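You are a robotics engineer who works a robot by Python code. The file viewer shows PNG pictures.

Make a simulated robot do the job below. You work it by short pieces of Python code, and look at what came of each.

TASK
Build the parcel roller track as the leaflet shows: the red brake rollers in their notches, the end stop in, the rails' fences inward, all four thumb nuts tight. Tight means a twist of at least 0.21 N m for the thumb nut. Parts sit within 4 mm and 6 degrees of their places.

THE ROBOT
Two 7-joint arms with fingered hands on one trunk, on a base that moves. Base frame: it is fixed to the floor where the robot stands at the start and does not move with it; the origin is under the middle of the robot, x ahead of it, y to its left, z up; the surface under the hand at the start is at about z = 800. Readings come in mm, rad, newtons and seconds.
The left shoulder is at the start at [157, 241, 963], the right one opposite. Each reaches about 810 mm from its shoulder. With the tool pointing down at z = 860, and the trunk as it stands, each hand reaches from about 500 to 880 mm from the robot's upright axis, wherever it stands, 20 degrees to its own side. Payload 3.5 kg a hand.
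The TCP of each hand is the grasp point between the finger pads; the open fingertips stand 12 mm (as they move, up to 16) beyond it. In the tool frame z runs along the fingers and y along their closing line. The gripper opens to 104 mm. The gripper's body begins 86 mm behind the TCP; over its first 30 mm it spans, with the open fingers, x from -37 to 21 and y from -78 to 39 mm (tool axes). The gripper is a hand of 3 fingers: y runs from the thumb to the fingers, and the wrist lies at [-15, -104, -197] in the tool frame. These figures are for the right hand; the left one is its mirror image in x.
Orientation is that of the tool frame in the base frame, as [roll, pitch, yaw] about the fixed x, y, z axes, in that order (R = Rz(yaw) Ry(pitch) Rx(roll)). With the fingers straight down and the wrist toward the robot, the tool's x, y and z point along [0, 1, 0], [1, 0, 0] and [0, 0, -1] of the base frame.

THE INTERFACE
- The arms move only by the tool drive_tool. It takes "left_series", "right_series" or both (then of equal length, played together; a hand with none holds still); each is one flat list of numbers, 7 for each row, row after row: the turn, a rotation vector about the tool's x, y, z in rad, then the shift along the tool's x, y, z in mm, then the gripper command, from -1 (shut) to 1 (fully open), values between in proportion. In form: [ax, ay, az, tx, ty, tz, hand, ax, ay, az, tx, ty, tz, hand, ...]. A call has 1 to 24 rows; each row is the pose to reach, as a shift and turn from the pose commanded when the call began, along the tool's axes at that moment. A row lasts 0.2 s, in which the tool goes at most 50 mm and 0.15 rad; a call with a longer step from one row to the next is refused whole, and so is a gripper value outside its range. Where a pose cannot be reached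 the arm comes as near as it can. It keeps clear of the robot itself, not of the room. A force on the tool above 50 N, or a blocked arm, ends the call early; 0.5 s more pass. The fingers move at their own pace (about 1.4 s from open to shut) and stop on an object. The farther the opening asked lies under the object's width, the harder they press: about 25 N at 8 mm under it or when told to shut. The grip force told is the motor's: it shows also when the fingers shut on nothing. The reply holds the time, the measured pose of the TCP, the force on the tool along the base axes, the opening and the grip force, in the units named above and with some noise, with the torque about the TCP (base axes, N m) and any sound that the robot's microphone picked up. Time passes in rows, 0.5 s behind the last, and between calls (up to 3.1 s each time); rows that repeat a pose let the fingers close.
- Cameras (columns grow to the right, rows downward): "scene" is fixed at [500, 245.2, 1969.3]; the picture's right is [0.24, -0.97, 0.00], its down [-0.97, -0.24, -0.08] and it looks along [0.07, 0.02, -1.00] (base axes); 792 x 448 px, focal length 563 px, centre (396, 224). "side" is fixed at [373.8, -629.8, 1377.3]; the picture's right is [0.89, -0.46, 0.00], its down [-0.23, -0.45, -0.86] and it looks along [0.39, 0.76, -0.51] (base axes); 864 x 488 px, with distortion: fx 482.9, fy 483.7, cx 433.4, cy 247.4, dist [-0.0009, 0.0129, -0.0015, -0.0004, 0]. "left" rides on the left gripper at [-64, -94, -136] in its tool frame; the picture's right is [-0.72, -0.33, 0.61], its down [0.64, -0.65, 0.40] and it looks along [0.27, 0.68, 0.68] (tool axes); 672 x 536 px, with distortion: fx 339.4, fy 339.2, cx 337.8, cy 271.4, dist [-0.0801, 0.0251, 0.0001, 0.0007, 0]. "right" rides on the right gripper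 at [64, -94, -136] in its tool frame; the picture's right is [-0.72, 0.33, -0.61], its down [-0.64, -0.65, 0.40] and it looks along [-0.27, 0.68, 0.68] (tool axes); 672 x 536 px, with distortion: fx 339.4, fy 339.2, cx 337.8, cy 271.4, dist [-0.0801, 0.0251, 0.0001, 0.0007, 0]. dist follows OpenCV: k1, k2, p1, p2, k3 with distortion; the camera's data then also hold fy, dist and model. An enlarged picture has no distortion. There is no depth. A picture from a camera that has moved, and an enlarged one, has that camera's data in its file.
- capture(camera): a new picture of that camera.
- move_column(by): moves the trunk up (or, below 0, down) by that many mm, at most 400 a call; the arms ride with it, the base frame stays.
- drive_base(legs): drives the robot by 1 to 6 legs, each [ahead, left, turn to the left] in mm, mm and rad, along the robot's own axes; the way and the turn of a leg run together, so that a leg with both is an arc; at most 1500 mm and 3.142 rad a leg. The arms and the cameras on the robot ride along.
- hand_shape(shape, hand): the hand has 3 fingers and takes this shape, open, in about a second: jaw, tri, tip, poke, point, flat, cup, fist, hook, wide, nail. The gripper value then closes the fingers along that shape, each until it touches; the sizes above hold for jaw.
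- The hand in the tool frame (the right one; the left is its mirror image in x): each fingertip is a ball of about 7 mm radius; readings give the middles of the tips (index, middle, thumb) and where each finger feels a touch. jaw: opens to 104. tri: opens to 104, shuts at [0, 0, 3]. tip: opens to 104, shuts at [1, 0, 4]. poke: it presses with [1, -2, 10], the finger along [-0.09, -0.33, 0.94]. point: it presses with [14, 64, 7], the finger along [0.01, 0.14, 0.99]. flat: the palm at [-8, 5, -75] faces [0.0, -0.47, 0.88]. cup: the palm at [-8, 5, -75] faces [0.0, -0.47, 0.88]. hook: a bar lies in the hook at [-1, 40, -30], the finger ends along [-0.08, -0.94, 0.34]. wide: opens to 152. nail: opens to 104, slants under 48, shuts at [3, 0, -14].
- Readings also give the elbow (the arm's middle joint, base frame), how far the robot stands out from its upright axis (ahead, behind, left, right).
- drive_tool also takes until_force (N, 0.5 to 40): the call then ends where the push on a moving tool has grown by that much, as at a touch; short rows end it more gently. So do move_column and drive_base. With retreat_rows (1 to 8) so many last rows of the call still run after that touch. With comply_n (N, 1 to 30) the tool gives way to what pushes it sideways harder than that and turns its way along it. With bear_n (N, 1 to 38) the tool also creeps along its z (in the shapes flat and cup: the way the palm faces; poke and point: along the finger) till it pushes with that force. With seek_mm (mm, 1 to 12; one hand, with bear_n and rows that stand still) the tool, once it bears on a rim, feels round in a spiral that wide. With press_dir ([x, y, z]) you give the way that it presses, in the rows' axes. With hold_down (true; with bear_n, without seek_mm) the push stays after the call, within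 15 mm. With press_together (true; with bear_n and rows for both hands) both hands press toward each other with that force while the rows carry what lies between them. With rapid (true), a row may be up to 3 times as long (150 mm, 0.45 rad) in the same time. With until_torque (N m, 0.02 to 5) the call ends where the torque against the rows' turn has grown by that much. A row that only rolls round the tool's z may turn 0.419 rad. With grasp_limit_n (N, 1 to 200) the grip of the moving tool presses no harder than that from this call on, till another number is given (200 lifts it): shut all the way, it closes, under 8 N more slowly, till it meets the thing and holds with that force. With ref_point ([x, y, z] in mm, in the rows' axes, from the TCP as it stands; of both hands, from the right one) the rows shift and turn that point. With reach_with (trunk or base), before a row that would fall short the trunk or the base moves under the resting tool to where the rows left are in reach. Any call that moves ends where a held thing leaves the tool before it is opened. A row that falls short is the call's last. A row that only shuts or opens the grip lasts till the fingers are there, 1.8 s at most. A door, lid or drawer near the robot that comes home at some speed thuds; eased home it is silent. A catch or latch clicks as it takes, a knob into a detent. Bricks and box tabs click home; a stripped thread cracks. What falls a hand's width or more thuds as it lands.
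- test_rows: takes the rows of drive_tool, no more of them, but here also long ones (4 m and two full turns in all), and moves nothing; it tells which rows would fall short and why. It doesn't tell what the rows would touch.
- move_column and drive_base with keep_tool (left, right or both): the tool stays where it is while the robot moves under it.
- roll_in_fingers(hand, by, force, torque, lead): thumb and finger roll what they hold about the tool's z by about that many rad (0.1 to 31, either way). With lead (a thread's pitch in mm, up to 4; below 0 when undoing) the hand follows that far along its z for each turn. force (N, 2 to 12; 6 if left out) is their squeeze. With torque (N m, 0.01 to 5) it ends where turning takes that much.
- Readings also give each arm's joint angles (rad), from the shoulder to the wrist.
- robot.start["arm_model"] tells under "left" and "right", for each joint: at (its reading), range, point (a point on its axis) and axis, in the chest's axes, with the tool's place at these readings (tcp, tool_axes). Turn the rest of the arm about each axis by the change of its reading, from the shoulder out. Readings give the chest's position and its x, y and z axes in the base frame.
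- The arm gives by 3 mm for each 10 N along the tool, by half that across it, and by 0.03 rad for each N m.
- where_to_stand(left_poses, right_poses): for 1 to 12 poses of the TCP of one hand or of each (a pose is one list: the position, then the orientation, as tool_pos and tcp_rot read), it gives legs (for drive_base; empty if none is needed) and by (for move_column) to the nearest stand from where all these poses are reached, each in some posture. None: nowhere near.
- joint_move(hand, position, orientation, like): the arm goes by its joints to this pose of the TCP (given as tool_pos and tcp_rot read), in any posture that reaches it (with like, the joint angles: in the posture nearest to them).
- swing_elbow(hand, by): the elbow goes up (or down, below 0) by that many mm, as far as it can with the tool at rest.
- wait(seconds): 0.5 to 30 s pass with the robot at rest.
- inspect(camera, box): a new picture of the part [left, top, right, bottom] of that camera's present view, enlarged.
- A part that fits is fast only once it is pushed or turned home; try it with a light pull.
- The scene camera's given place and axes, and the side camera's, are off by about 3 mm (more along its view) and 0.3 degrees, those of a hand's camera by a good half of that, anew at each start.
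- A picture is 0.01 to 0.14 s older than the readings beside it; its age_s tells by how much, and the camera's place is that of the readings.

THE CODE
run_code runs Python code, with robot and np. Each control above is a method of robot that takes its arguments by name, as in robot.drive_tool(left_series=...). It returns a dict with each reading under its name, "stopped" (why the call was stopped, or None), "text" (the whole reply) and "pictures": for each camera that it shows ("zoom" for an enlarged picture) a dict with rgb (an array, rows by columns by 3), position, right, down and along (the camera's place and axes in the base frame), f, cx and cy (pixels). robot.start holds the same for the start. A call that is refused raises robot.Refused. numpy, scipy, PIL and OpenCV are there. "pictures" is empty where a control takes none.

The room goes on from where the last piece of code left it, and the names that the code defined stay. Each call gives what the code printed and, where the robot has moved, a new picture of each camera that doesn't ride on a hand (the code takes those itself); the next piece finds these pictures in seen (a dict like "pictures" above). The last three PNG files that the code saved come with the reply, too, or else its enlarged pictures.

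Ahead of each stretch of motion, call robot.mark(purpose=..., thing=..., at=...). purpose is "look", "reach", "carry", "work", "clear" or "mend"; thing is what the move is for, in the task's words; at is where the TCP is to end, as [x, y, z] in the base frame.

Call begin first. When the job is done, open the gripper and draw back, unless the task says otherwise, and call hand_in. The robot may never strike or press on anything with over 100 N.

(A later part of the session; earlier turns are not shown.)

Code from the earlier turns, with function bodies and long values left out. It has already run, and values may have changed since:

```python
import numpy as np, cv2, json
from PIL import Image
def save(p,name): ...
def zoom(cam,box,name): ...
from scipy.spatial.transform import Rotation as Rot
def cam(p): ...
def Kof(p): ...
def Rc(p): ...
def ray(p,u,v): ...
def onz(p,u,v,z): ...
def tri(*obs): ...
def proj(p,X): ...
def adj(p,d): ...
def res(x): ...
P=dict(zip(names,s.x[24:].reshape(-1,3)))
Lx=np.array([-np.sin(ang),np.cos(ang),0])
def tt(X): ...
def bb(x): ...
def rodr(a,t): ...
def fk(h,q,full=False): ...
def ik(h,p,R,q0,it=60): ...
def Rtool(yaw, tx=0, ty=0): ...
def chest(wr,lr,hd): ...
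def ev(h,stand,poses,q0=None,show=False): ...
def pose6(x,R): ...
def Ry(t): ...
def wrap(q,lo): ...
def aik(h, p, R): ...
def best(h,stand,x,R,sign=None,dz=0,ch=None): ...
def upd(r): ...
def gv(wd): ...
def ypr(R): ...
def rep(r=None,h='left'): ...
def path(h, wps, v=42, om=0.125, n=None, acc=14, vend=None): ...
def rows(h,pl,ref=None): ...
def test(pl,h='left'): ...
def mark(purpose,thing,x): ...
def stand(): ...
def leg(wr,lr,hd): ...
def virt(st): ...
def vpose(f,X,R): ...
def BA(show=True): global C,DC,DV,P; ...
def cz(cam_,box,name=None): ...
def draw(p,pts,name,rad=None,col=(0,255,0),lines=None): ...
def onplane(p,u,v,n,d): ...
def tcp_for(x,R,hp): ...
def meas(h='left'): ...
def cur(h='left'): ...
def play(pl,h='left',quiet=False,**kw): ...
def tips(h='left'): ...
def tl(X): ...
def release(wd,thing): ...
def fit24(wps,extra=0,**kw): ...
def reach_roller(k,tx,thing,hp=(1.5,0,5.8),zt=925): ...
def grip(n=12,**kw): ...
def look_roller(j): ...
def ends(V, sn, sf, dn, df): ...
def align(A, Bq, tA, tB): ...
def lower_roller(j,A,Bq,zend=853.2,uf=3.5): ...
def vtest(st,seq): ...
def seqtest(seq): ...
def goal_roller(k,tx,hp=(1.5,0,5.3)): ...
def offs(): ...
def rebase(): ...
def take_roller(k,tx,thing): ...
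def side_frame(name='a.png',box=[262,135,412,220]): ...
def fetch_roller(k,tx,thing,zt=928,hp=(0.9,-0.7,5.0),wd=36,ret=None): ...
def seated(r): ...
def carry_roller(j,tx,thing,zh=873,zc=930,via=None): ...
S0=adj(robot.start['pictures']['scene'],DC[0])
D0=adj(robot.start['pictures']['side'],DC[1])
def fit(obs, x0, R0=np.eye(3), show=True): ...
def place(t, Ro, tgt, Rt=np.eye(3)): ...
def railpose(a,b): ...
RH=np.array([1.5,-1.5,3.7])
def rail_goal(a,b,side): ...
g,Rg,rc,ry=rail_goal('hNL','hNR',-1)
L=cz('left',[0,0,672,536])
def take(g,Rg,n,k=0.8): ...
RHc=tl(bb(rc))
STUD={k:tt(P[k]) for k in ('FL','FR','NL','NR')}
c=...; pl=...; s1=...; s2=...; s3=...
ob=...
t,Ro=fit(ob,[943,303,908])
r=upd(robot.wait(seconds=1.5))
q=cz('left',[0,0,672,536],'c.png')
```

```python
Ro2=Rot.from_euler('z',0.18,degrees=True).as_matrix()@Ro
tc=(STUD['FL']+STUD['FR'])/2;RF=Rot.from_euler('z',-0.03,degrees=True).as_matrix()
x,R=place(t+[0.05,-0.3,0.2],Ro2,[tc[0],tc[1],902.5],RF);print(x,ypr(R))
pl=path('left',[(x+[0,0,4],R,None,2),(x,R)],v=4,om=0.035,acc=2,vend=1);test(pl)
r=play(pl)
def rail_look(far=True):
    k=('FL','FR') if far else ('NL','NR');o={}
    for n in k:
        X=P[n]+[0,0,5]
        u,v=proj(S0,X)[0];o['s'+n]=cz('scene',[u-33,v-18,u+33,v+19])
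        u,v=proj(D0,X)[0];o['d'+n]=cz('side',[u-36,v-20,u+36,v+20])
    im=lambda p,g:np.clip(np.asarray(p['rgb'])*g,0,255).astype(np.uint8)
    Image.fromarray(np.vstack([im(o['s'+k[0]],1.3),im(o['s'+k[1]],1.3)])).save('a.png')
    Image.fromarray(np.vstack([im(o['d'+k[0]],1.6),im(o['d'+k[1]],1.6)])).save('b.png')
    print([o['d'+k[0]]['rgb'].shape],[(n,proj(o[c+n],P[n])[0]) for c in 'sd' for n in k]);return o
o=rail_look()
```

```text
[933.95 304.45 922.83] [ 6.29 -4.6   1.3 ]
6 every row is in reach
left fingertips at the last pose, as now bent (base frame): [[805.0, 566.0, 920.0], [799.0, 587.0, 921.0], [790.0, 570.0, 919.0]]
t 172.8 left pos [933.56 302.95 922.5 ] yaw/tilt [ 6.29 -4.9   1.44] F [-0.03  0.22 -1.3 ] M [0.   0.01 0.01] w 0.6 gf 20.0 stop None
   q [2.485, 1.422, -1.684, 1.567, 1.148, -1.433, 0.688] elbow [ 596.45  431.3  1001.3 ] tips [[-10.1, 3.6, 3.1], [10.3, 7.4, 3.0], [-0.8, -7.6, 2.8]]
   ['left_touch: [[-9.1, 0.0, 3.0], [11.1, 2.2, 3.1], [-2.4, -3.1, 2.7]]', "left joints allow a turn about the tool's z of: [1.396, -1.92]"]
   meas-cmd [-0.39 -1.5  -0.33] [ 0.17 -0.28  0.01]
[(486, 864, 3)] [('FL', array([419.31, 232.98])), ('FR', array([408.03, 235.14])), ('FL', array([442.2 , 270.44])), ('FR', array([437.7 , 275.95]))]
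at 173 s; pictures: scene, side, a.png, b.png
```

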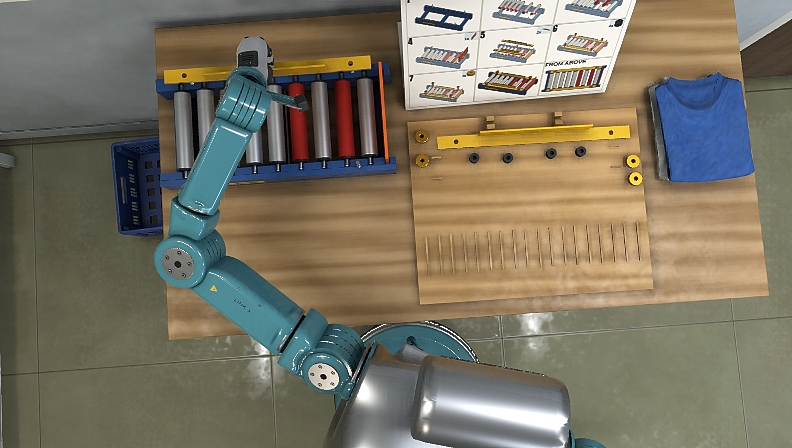

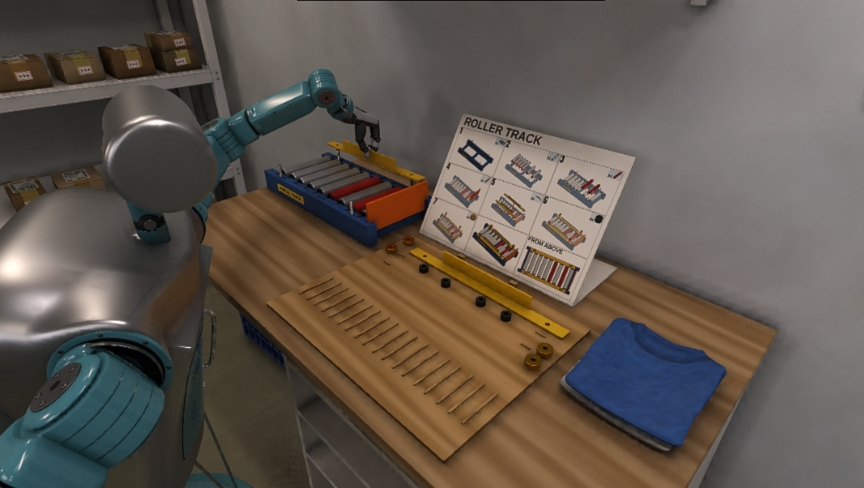

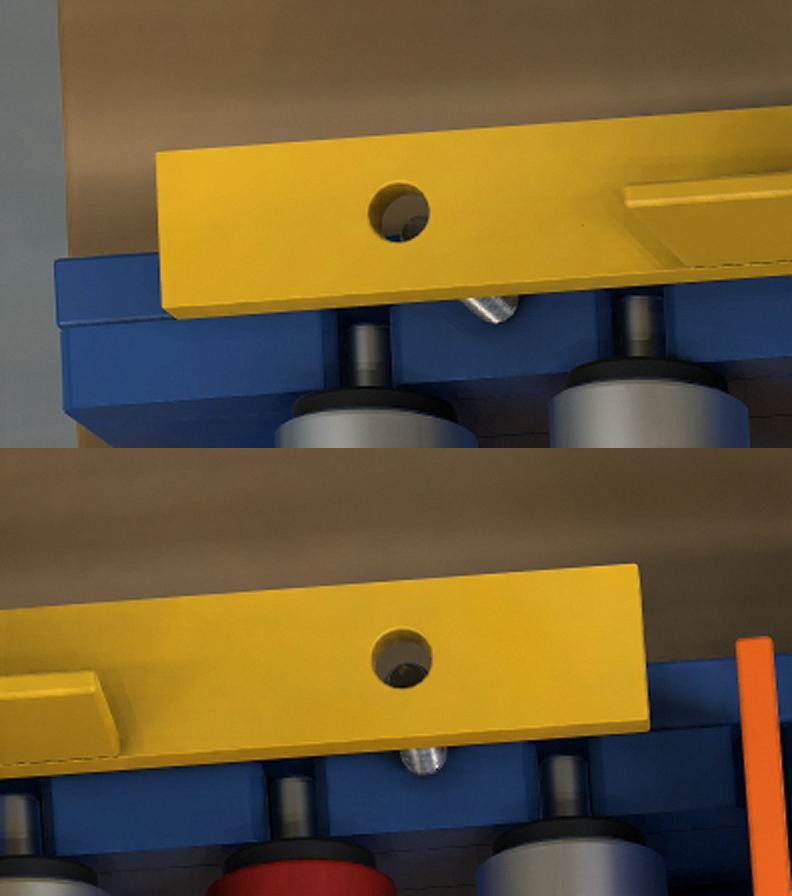

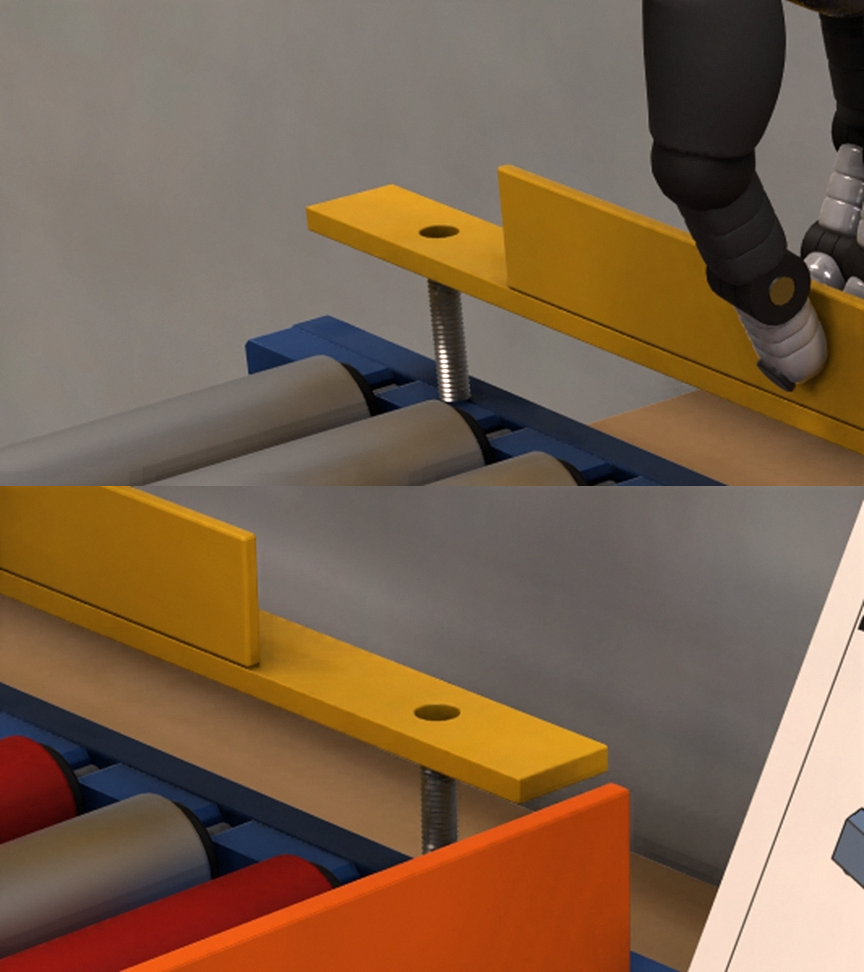

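```python
hL,e1_=tri((o['sFL'],399,211),(o['dFL'],439,231));hR,e2_=tri((o['sFR'],402,658-448),(o['dFR'],437,712-486))
print(tt(hL),tt(hL)-STUD['FL'],e1_);print(tt(hR),tt(hR)-STUD['FR'],e2_)
```

```text
[943.2  464.3  902.57] [-0.01 -0.52 10.26] [0.1, 0.1]
[943.06 142.47 903.68] [ 0.05  0.02 11.4 ] [0.04, 0.04]
at 173 s; pictures: none, as the robot has not moved
```

```python
c=tt(cur()[0])
pl=path('left',[(c+[0,0.3,-38],None)],v=4.5,acc=1.2,vend=1.2)
r=play(pl,until_force=5);print(len(pl))
side_frame('a.png',[305,125,445,205]);cz('scene',[150,40,400,110],'b.png');
```

```text
t 175.0 left pos [934.29 302.93 886.8 ] yaw/tilt [ 6.13 -4.85  1.38] F [-0.25 -0.45  0.2 ] M [ 0.03  0.01 -0.02] w 0.5 gf 19.4 stop None
   q [2.41, 1.47, -1.707, 1.623, 1.122, -1.349, 0.738] elbow [585.09 440.4  991.6 ] tips [[-10.0, 5.4, 3.2], [10.3, 7.4, 3.0], [-1.5, -7.4, 2.8]]
   ['left_touch: [[-9.1, 0.8, 3.1], [10.8, 2.8, 3.1], [-1.5, -3.2, 2.8]]', "left joints allow a turn about the tool's z of: [1.571, -1.92]"]
   meas-cmd [ 0.34 -1.82  1.97] [ 0.1  -0.23 -0.16]
10
at 175 s; pictures: scene, side, a.png, b.png
```

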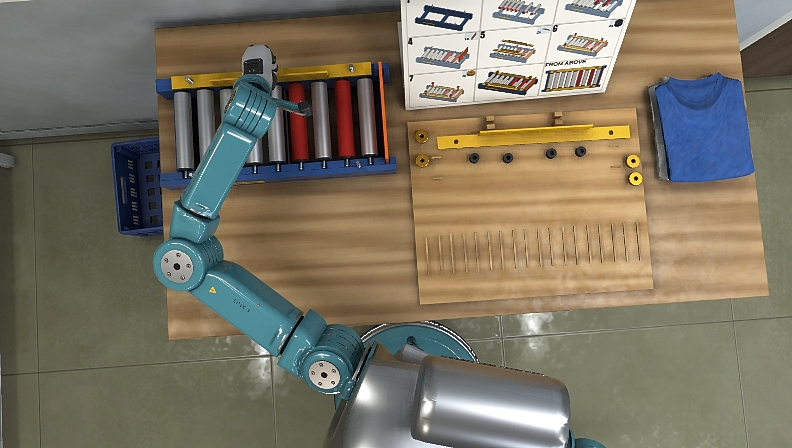

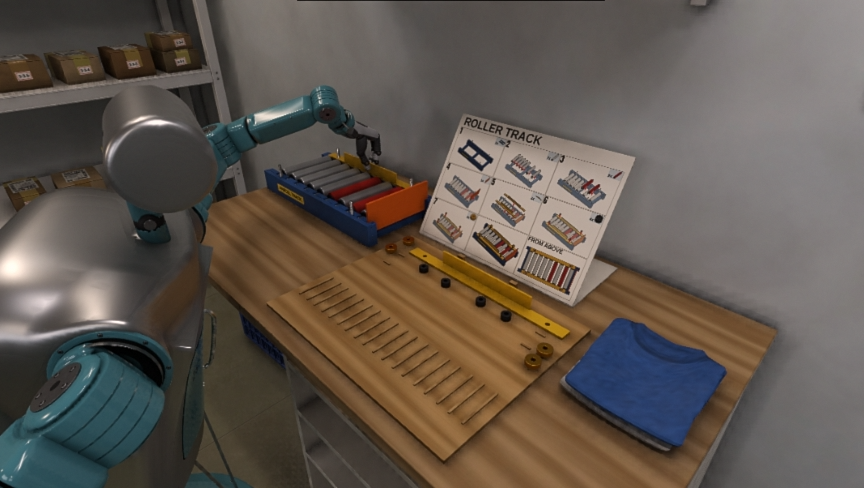

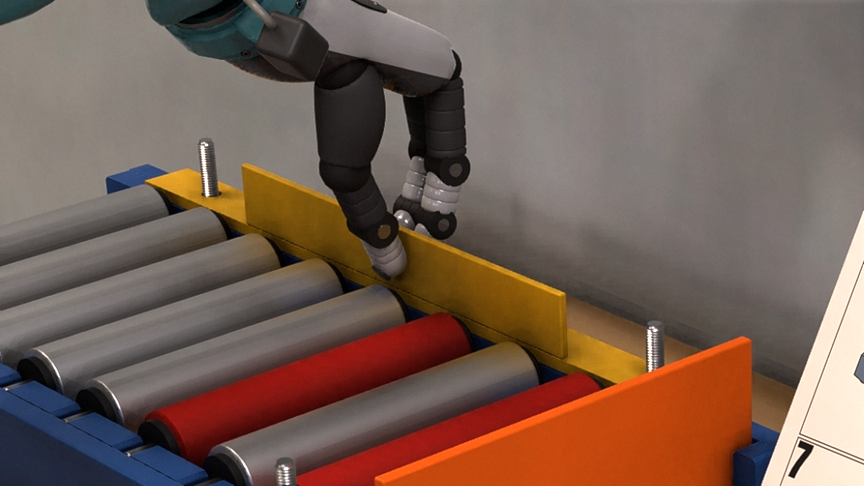

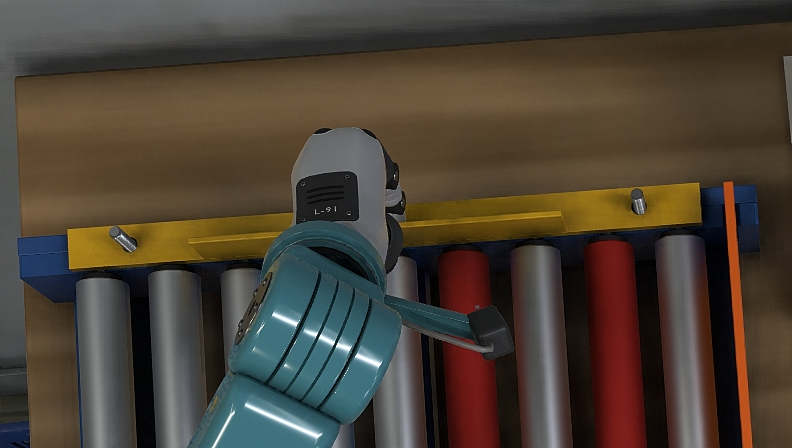

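```python
r=release(20,'first rail')
g,Rg,rc,ry=rail_goal('hFL','hFR',1);g=g+[0,1.0,1.0];print(g,rc,ry)
c=tt(cur()[0])
pl=fit24([(c+[0,0,65],None,None,35),([830,60,955],Rg,None,80),(g+[0,15,100],Rg,gv(20),50),(g+[0,0,26],Rg)],vend=7);test(pl)
mark('reach','second rail',g);r=play(pl)
if not r['stopped']:
    r=take(g,Rg,15);RHc=tl(bb(rc));print('rail centre in hand',RHc)
if r['left_finger_force']>10 and not r['stopped']:
    c=tt(cur()[0]);Rp=Rtool(0.5);tc=(STUD['NL']+STUD['NR'])/2;hv=tcp_for([tc[0],tc[1],892.3+12+6.7],Rp,RHc)-[0,-1.2,-0.8]
    pl=fit24([(c+[0,0,128],None,None,65),(hv+[0,0,30],Rp,None,22),(hv,Rp)],v=38,acc=7,vend=5);test(pl)
    mark('carry','second rail to the near studs',hv-[0,0,46]);r=play(pl)
    o=rail_look(False);s3=cz('side',[255,130,415,230],'c.png')
```

```text
[ 804.6  -221.2   836.17] [ 792.42 -220.54  812.77] -0.7187464489013476
21 every row is in reach
left fingertips at the last pose, as now bent (base frame): [[853.0, 33.0, 857.0], [849.0, 49.0, 857.0], [819.0, 29.0, 858.0]]
t 181.0 left pos [ 805.98 -222.07  859.9 ] yaw/tilt [-0.63 -0.03  0.29] F [-0.1   0.66  0.1 ] M [ 0.01 -0.    0.03] w 19.1 gf 0.1 stop None
   q [2.265, 0.105, -1.745, 1.131, 1.253, -1.527, 1.497] elbow [ 656.38   67.95 1049.9 ] tips [[-5.7, 15.9, 4.1], [11.0, 16.9, 3.7], [0.2, -17.8, 2.7]]
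   ["left joints allow a turn about the tool's z of: [1.92, -0.524]"]
   meas-cmd [ 1.38 -0.87 -2.27] [ 0.29 -0.04  0.09]
t 183.4 left pos [ 805.31 -221.54  836.6 ] yaw/tilt [-0.63  0.03 -0.34] F [ 0.57 -0.18 -0.4 ] M [-0.   -0.01  0.01] w 0.1 gf 14.7 stop None
   q [2.224, 0.124, -1.756, 1.175, 1.22, -1.501, 1.546] elbow [ 656.81   71.91 1034.8 ] tips [[-7.3, 6.7, 3.7], [11.2, 7.1, 4.5], [-0.5, -6.9, 2.5]]
   ['left_mean force: [-0.23, 0.22, 0.27]', 'left_touch: [[-7.4, 2.0, 4.3], [10.8, 1.9, 3.6], [0.0, -1.6, 3.0]]', 'right_mean force: [-0.2, 0.29, -0.15]', "left joints allow a turn about the tool's z of: [1.92, -0.698]"]
   meas-cmd [ 1.82 -1.04 -1.39] [-0.11  0.01  0.15]
rail centre in hand [  1.   -12.89  23.83]
23 every row is in reach
left fingertips at the last pose, as now bent (base frame): [[644.0, 516.0, 931.0], [638.0, 533.0, 931.0], [629.0, 518.0, 932.0]]
t 188.3 left pos [763.41 300.9  935.4 ] yaw/tilt [ 0.74 -0.38  0.29] F [-0.19  0.06 -2.6 ] M [-0.01 -0.03 -0.06] w 0.1 gf 15.7 stop None
   q [2.599, 1.747, -1.466, 2.142, 1.358, -1.815, 0.761] elbow [521.18 481.16 954.3 ] tips [[-7.3, 6.7, 3.7], [11.2, 7.1, 4.5], [-0.4, -6.4, 2.5]]
   ['left_touch: [[-6.8, 2.6, 3.6], [11.0, 2.0, 3.8], [-0.9, -1.7, 2.5]]', "left joints allow a turn about the tool's z of: [1.92, -0.349]"]
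   meas-cmd [-0.55 -2.81 -0.23] [ 0.29 -0.37  0.24]
[(486, 864, 3)] [('NL', array([415.84, 225.97])), ('NR', array([406.52, 224.54])), ('NL', array([439.53, 265.07])), ('NR', array([443.81, 270.14]))]
at 188 s; pictures: scene, side, a.png, b.png, c.png
```

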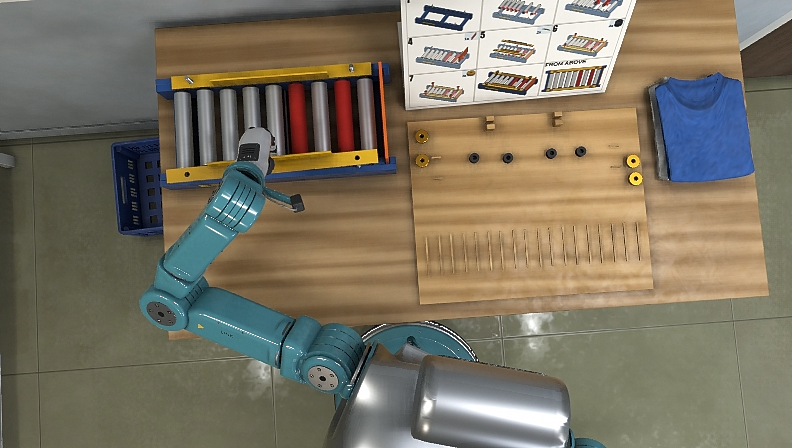

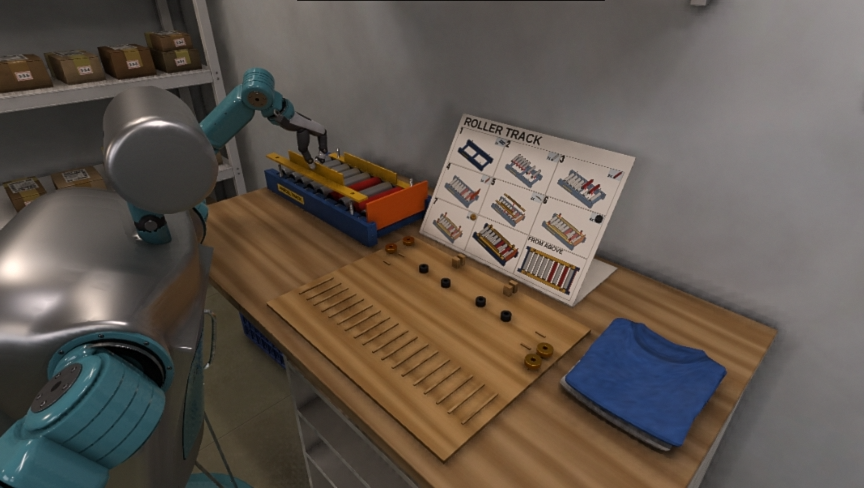

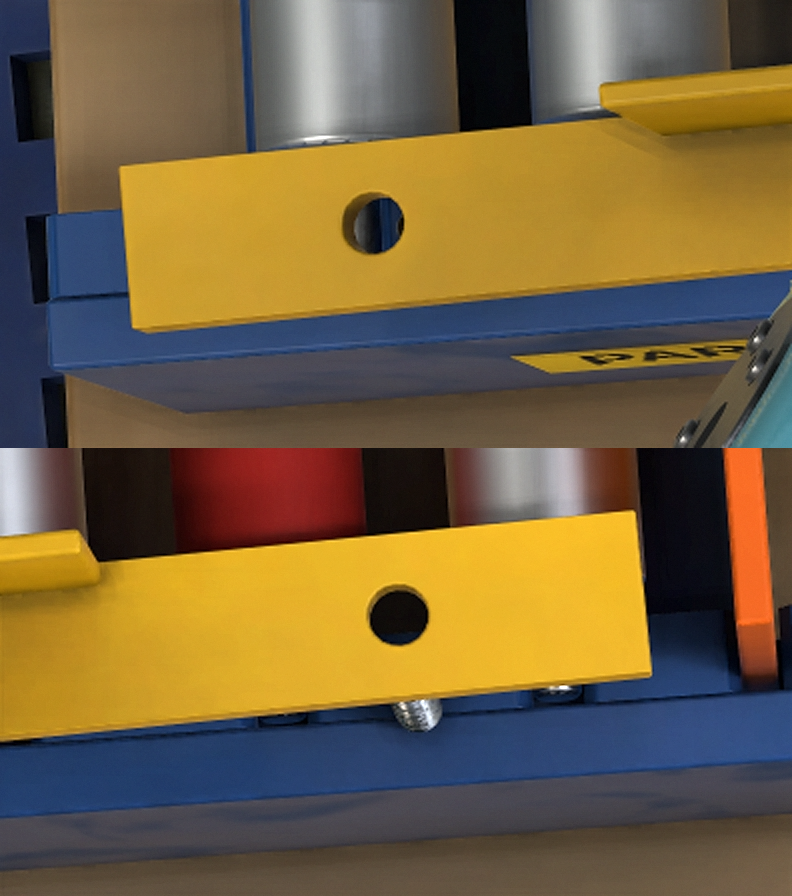

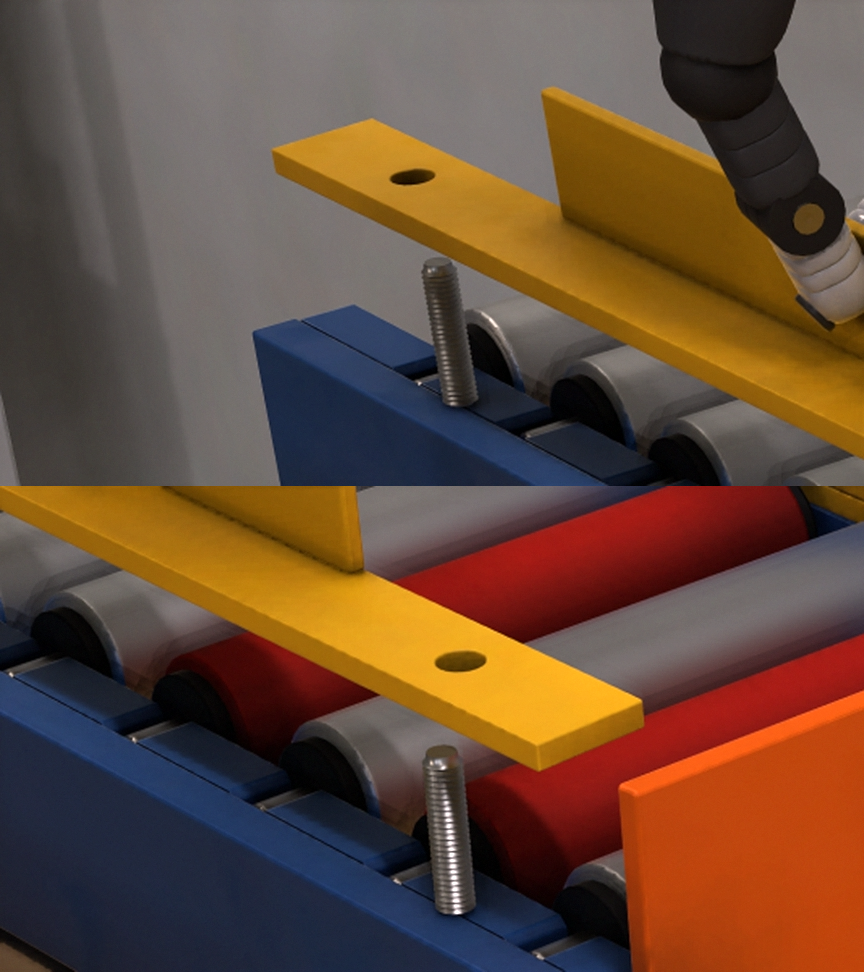

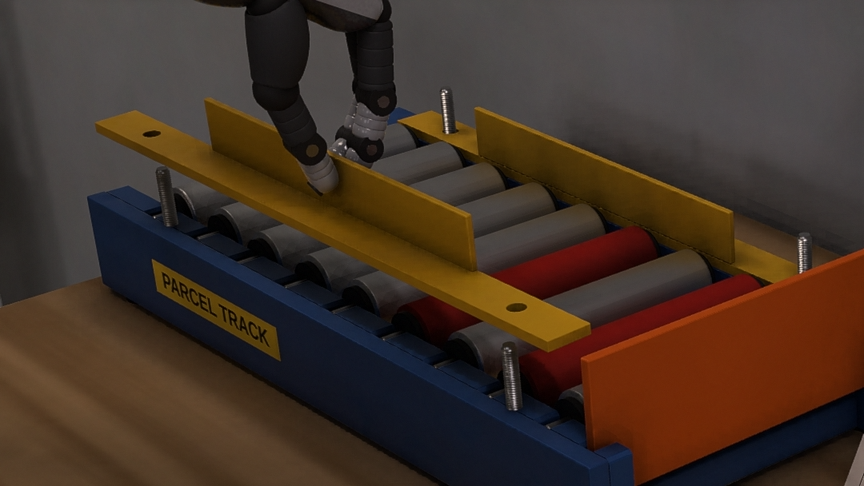

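```python
ob=[(o['sNL'],[0,161,0],373,222),(o['sNL'],[12.5,199,0],120,167),(o['sNL'],[-12.5,199,0],133,327),(o['sNR'],[0,-161,0],398,614-448),(o['sNR'],[12.5,-199,0],635,511-448),(o['sNR'],[-12.5,-199,0],651,673-448),
(o['dNL'],[0,161,0],412,177),(o['dNR'],[0,-161,0],460,661-486),(o['dNL'],[-12.5,199,0],273,149),(o['dNL'],[12.5,199,0],371,119),(o['dNR'],[12.5,-199,0],642,700-486),(o['dNR'],[-12.5,-199,0],538,744-486),(o['sNL'],[12.5,114.5,29.7],601,85),(o['dNL'],[9,114.5,29.7],541,91)]
t,Ro=fit(ob,[751,303,911])
hL=tt(tri((o['sNL'],373,222),(o['dNL'],412,177))[0]);hR=tt(tri((o['sNR'],398,166),(o['dNR'],460,175))[0])
print('holes',t+Ro@[0,161,0],t+Ro@[0,-161,0],hL,hR)
tc=(STUD['NL']+STUD['NR'])/2
x,R=place((hL+hR)/2,Ro,[tc[0],tc[1],902.5],RF);print(x,ypr(R))
pl=path('left',[(x+[0,0,3],R,None,2),(x,R)],v=4,om=0.03,acc=2,vend=1);r=play(pl);o=rail_look(False)
```

```text
pose [752.28 302.46 912.78] rot [ 0.73 -1.24  1.61] res mm [0.32 0.63 0.52 0.3  0.64 0.86 0.35 0.51 0.39 0.26 0.53 0.23 0.11 0.12]
holes [747.73 463.39 914.78] [756.82 141.54 910.78] [747.83 463.52 914.46] [756.76 141.9  910.83]
[763.24 304.34 925.22] [-1.15  1.24 -0.74]
t 189.5 left pos [763.29 303.14 926.3 ] yaw/tilt [-0.76  1.12 -0.57] F [ 0.4   0.92 -2.5 ] M [ 0.01 -0.03  0.03] w 0.1 gf 15.2 stop None
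   q [2.583, 1.77, -1.478, 2.131, 1.379, -1.785, 0.731] elbow [515.96 483.56 948.9 ] tips [[-7.3, 6.7, 3.7], [11.2, 7.1, 4.5], [-0.4, -6.4, 2.5]]
   ['left_touch: [[-6.8, 3.3, 4.4], [11.5, 2.0, 2.9], [-0.7, -1.6, 2.7]]', "left joints allow a turn about the tool's z of: [1.92, -0.349]"]
   meas-cmd [ 0.05 -1.2   1.08] [ 0.16 -0.12  0.38]
[(486, 864, 3)] [('NL', array([415.84, 225.97])), ('NR', array([406.52, 224.54])), ('NL', array([439.53, 265.07])), ('NR', array([443.81, 270.14]))]
at 190 s; pictures: scene, side, a.png, b.png
```

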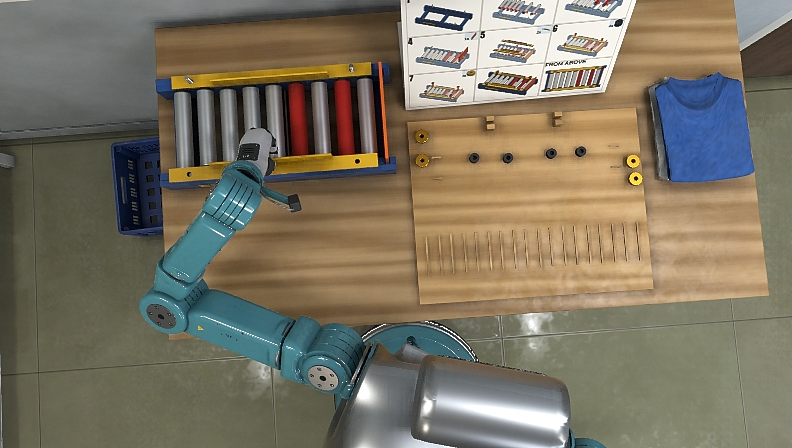

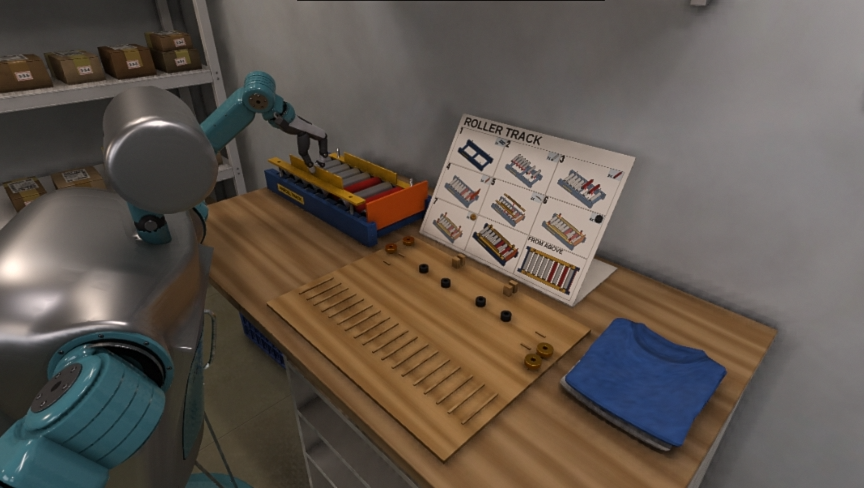

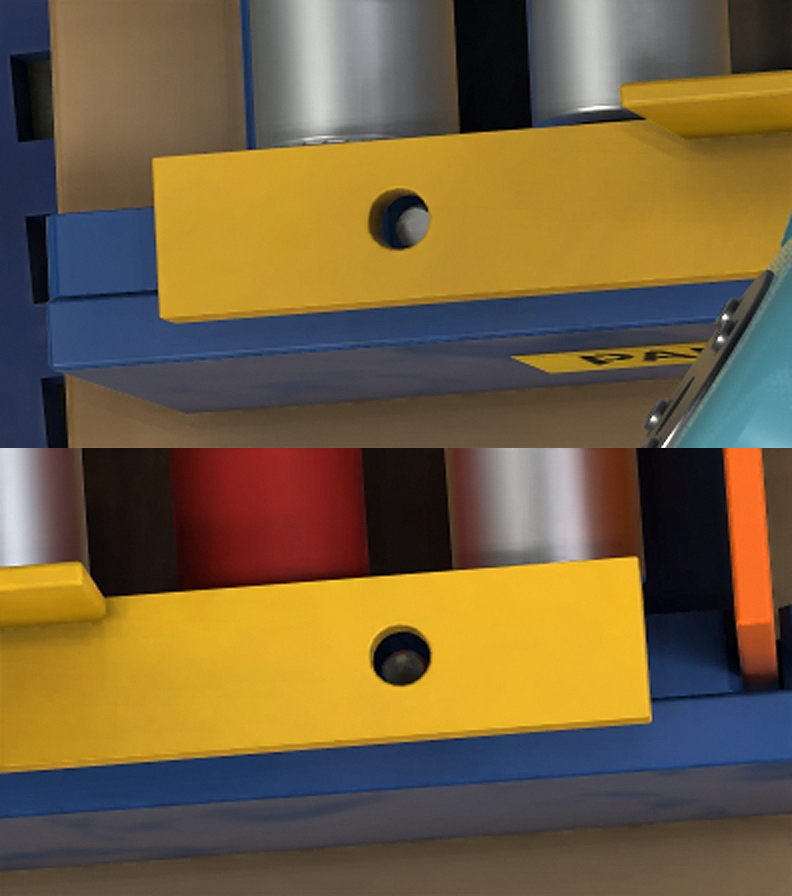

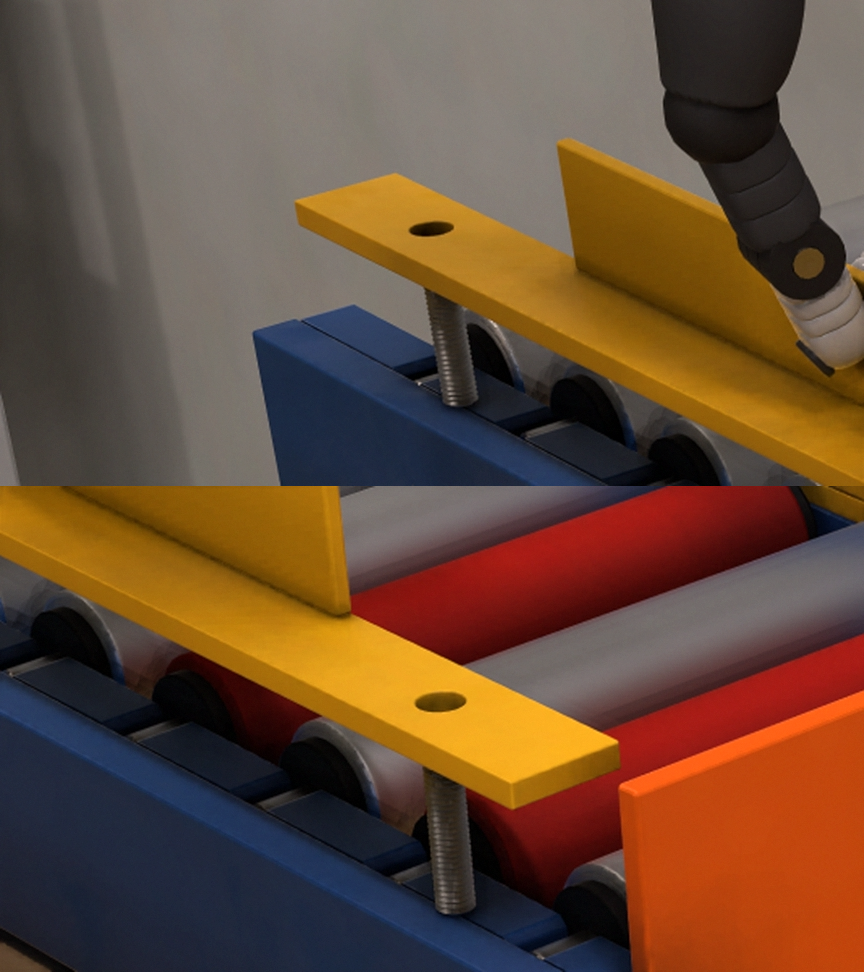

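```python
hL=tt(tri((o['sNL'],399,218),(o['dNL'],431,229))[0]);hR=tt(tri((o['sNR'],400,655-448),(o['dNR'],440,701-486))[0])
dL,dR_=hL-STUD['NL'],hR-STUD['NR'];print(dL,dR_)
if max(np.linalg.norm(dL[:2]),np.linalg.norm(dR_[:2]))<1.3:
    c=tt(cur()[0]);m=-(dL+dR_)/2*[0.7,0.7,0];dz=(hL[2]+hR[2])/2-865.3
    pl=path('left',[(c+m+[0,0,-3],None),(c+m+[0,0,-dz],None)],v=4.5,acc=1.2,vend=1.2)
    r=play(pl,until_force=5);print(len(pl))
    side_frame('a.png',[255,130,415,230]);cz('scene',[150,130,400,200],'b.png');
```

```text
[-0.48 -0.45  8.94] [ 0.61  0.26 11.48]
t 191.9 left pos [762.59 300.95 888.4 ] yaw/tilt [-0.64  1.12 -0.57] F [-1.14  0.37 -1.  ] M [-0.   -0.04 -0.03] w 0.1 gf 15.2 stop None
   q [2.52, 1.847, -1.538, 2.197, 1.33, -1.674, 0.747] elbow [496.88 490.21 936.4 ] tips [[-7.3, 6.7, 3.7], [10.8, 7.9, 3.1], [-0.4, -6.4, 2.5]]
   ['left_touch: [[-6.6, 2.6, 3.6], [11.1, 2.4, 4.6], [-1.1, -1.0, 2.9]]', "left joints allow a turn about the tool's z of: [2.094, -0.524]"]
   meas-cmd [-0.61 -3.45  0.41] [ 0.16 -0.12  0.5 ]
10
at 192 s; pictures: scene, side, a.png, b.png
```

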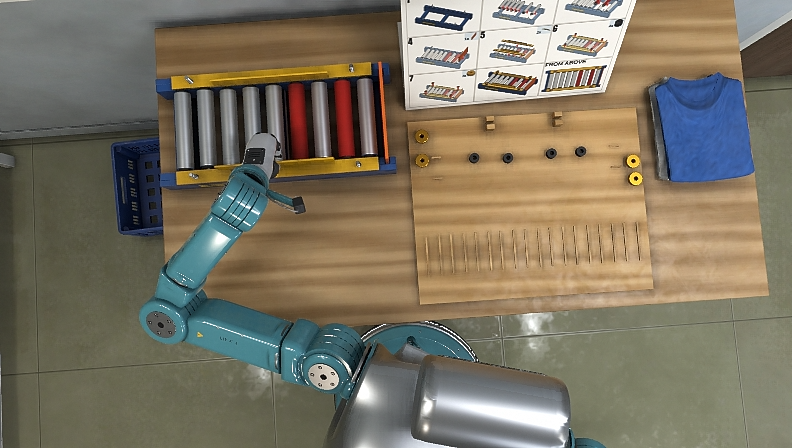

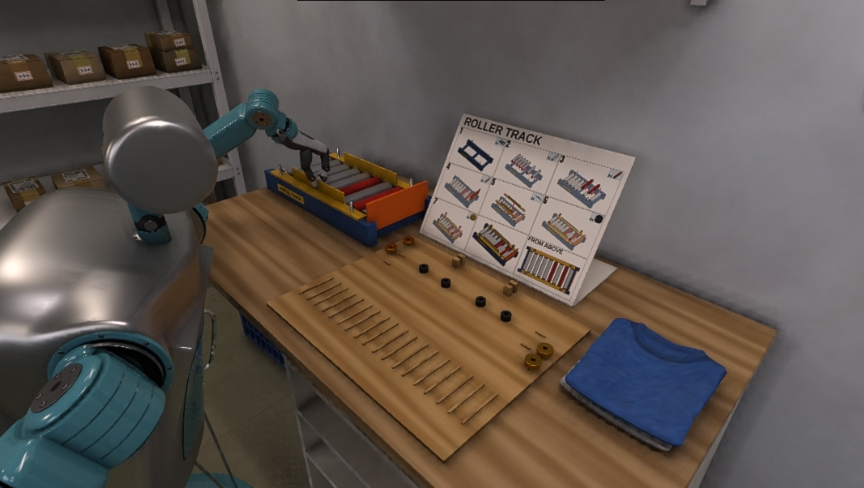

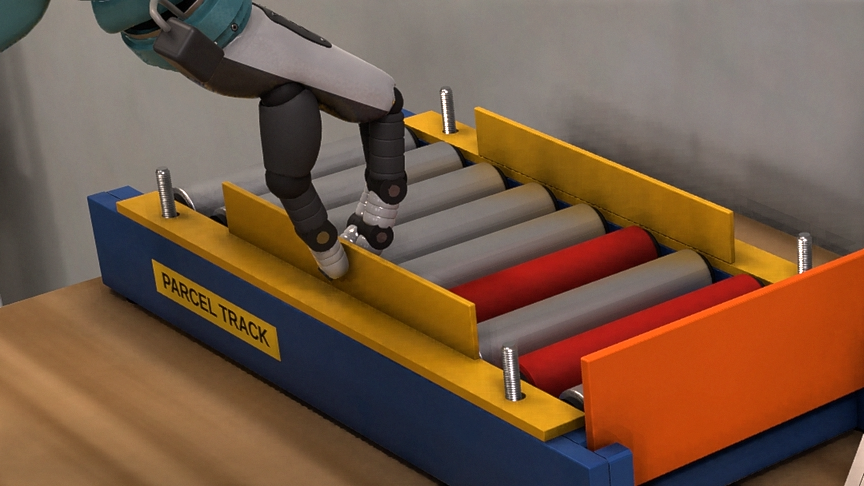

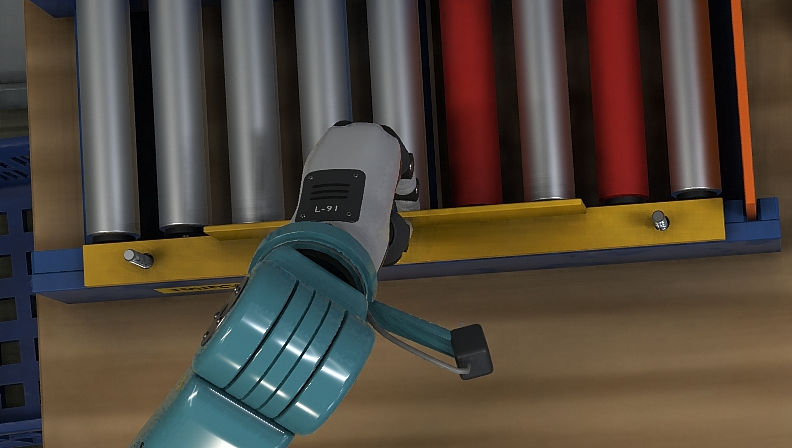

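```python
SPH=np.array([2.0,0.3,-0.6])   # spacer top centre in the hand
def reach_part(X,Rg,hp,wd,thing,zt=950,via=None,hov=18):
    g=tcp_for(X,Rg,hp);c=tt(cur()[0])
    wps=[([c[0],c[1],zt],None,None,35)]+([([*via,zt],Rg,gv(wd),90)] if via else [])+[(g+[0,25,95],Rg,gv(wd),55),(g+[0,0,hov],Rg)]
    pl=fit24(wps,vend=7);t=robot.test_rows(left_series=rows('left',pl[:24]))['text']
    if not t.startswith('every'): print(t);return g,None
    mark('reach',thing,g);return g,play(pl)
r=release(20,'second rail')
Rg=Rtool(-20);g,r=reach_part(tt(P['sp1']),Rg,SPH,33,'first spacer',via=(750,50))
print(g)
q=cz('left',[290,260,450,420]);draw(q,np.r_[tips(),[P['sp1']]],'a.png');draw(cz('side',[385,225,465,285]),np.r_[tips(),[P['sp1']]],'b.png')
```

```text
t 197.1 left pos [758.13 -98.14 834.2 ] yaw/tilt [-19.77  -0.09   0.23] F [0.66 0.1  0.1 ] M [-0.02  0.02 -0.02] w 31.1 gf 0.1 stop None
   q [2.229, 0.665, -1.66, 1.946, 1.148, -1.482, 1.454] elbow [ 694.06  229.04 1029.5 ] tips [[-5.3, 23.8, 4.3], [10.7, 23.0, 4.7], [-0.1, -23.7, 3.2]]
   ["left joints allow a turn about the tool's z of: [2.793, -2.269]"]
   meas-cmd [ 1.75 -2.4  -2.19] [ 0.18 -0.16  0.23]
[756.38 -95.75 818.39]
at 197 s; pictures: scene, side, a.png, b.png
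```

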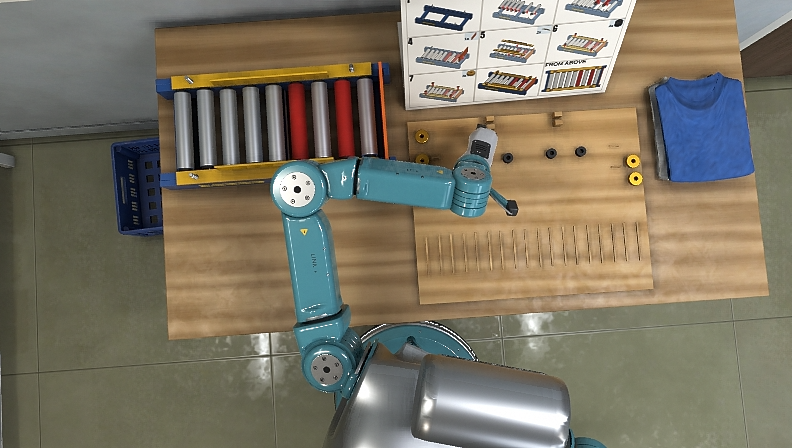

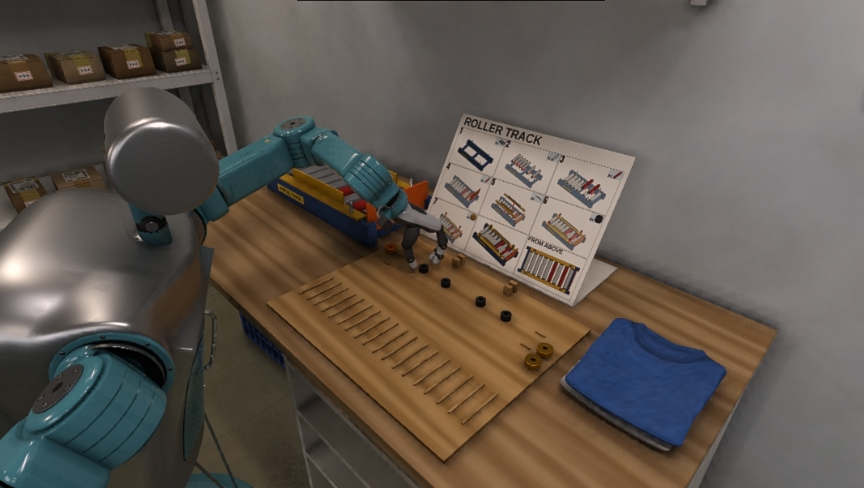

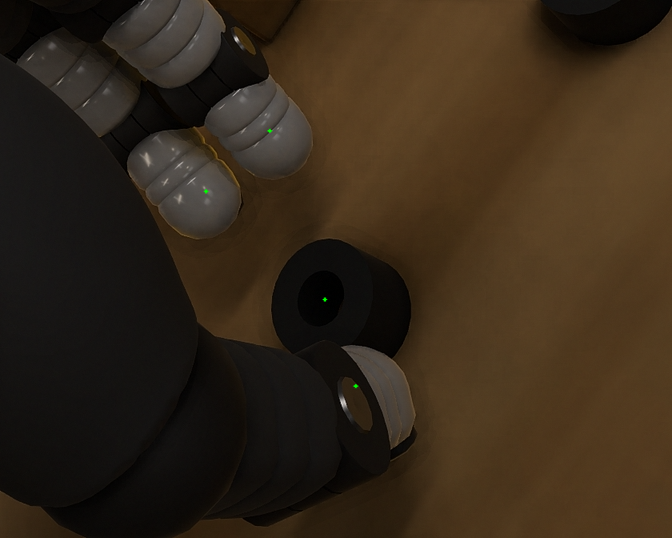

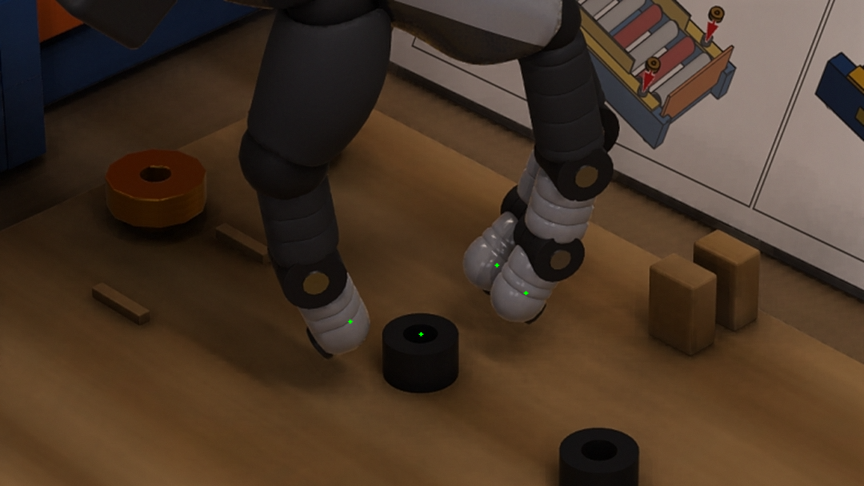

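```python
r=take(g+[0,0,0.5],Rg,8,k=0.9)
print(tl(P['sp1']))
def bright(p,name,g=2.0,pts=None):
    q=dict(p);q['rgb']=np.clip(255*(np.asarray(p['rgb'])/255.*g)**0.8,0,255)
    draw(q,pts if pts is not None else np.zeros((0,3)),name)
q=cz('left',[300,275,420,395]);bright(q,'a.png',2,[P['sp1']]);bright(cz('side',[395,245,455,285]),'b.png',1.6,[P['sp1']])
```

```text
t 198.9 left pos [754.47 -95.81 820.6 ] yaw/tilt [-19.88  -0.02   0.17] F [-0.92  0.08  3.2 ] M [0.02 0.08 0.01] w 13.8 gf 0.1 stop None
   q [2.201, 0.672, -1.67, 1.967, 1.115, -1.471, 1.475] elbow [ 692.11  231.14 1014.6 ] tips [[-5.5, 14.1, 3.8], [10.6, 13.8, 4.3], [-0.7, -17.3, 4.0]]
   ['left_mean force: [-0.54, 0.06, 2.17]', 'left_touch: [-, -, [-2.8, -19.2, 10.5]]', 'right_mean force: [0.02, 0.47, 0.16]', "left joints allow a turn about the tool's z of: [2.967, -2.269]"]
   meas-cmd [-0.33 -2.22 -0.26] [ 0.32 -0.23  0.32]
[2.71 2.08 1.62]
at 199 s; pictures: scene, side, a.png, b.png
```

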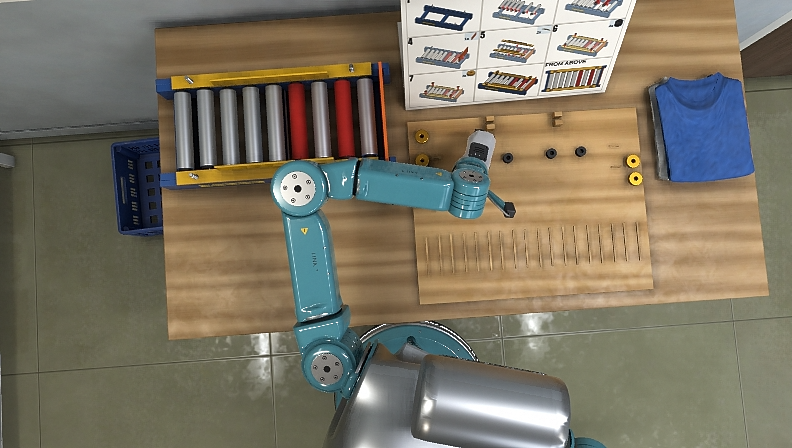

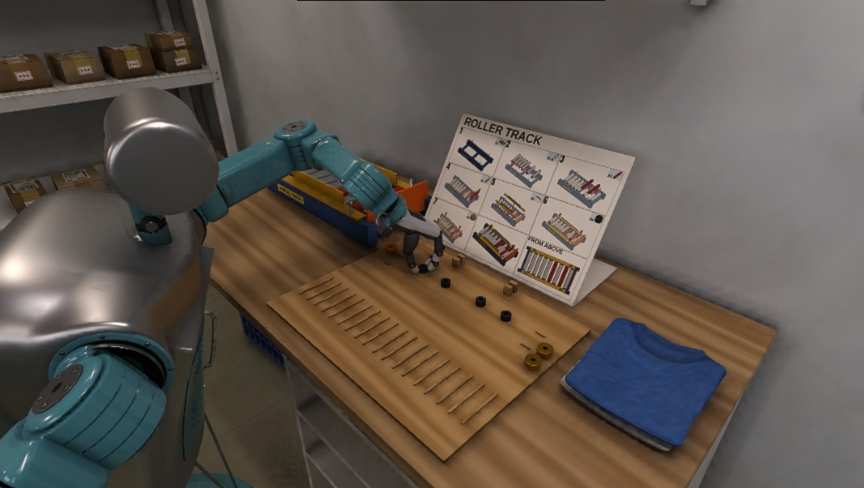

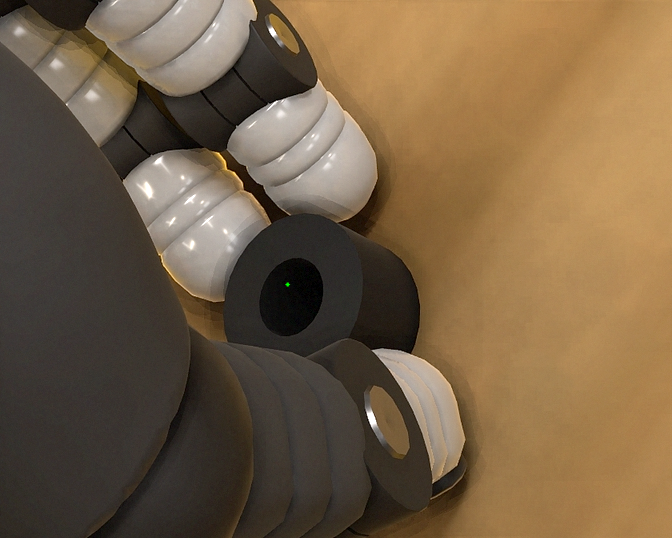

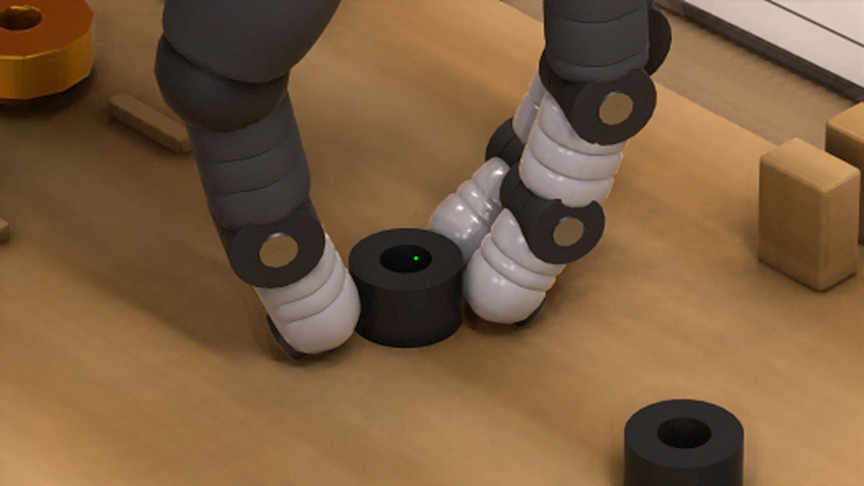

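```python
p,R=cur();r=play([(p+[0,0,1.0],R,-1.0),(p+[0,0,1.0],R,-1.0)],grasp_limit_n=9)
q=cz('left',[300,275,420,395]);bright(q,'a.png',2,[P['sp1']]);q2=cz('side',[395,245,455,285]);bright(q2,'b.png',1.6,[P['sp1']])
```

```text
t 199.8 left pos [754.76 -95.9  820.8 ] yaw/tilt [-19.88  -0.09   0.17] F [-0.57  0.18  0.8 ] M [-0.04 -0.03  0.02] w 10.6 gf 6.9 stop None
   q [2.201, 0.672, -1.67, 1.967, 1.114, -1.471, 1.477] elbow [ 692.11  231.14 1014.6 ] tips [[-6.3, 8.0, 3.1], [11.3, 14.0, 4.4], [-1.4, -13.9, 3.2]]
   ['left_touch: [[-3.1, 6.5, 4.0], [10.0, 8.8, 4.2], [2.5, -7.6, 3.2]]', "left joints allow a turn about the tool's z of: [2.967, -2.269]"]
   meas-cmd [-0.05 -2.32 -1.06] [ 0.3  -0.29  0.32]
at 200 s; pictures: scene, side, a.png, b.png
```

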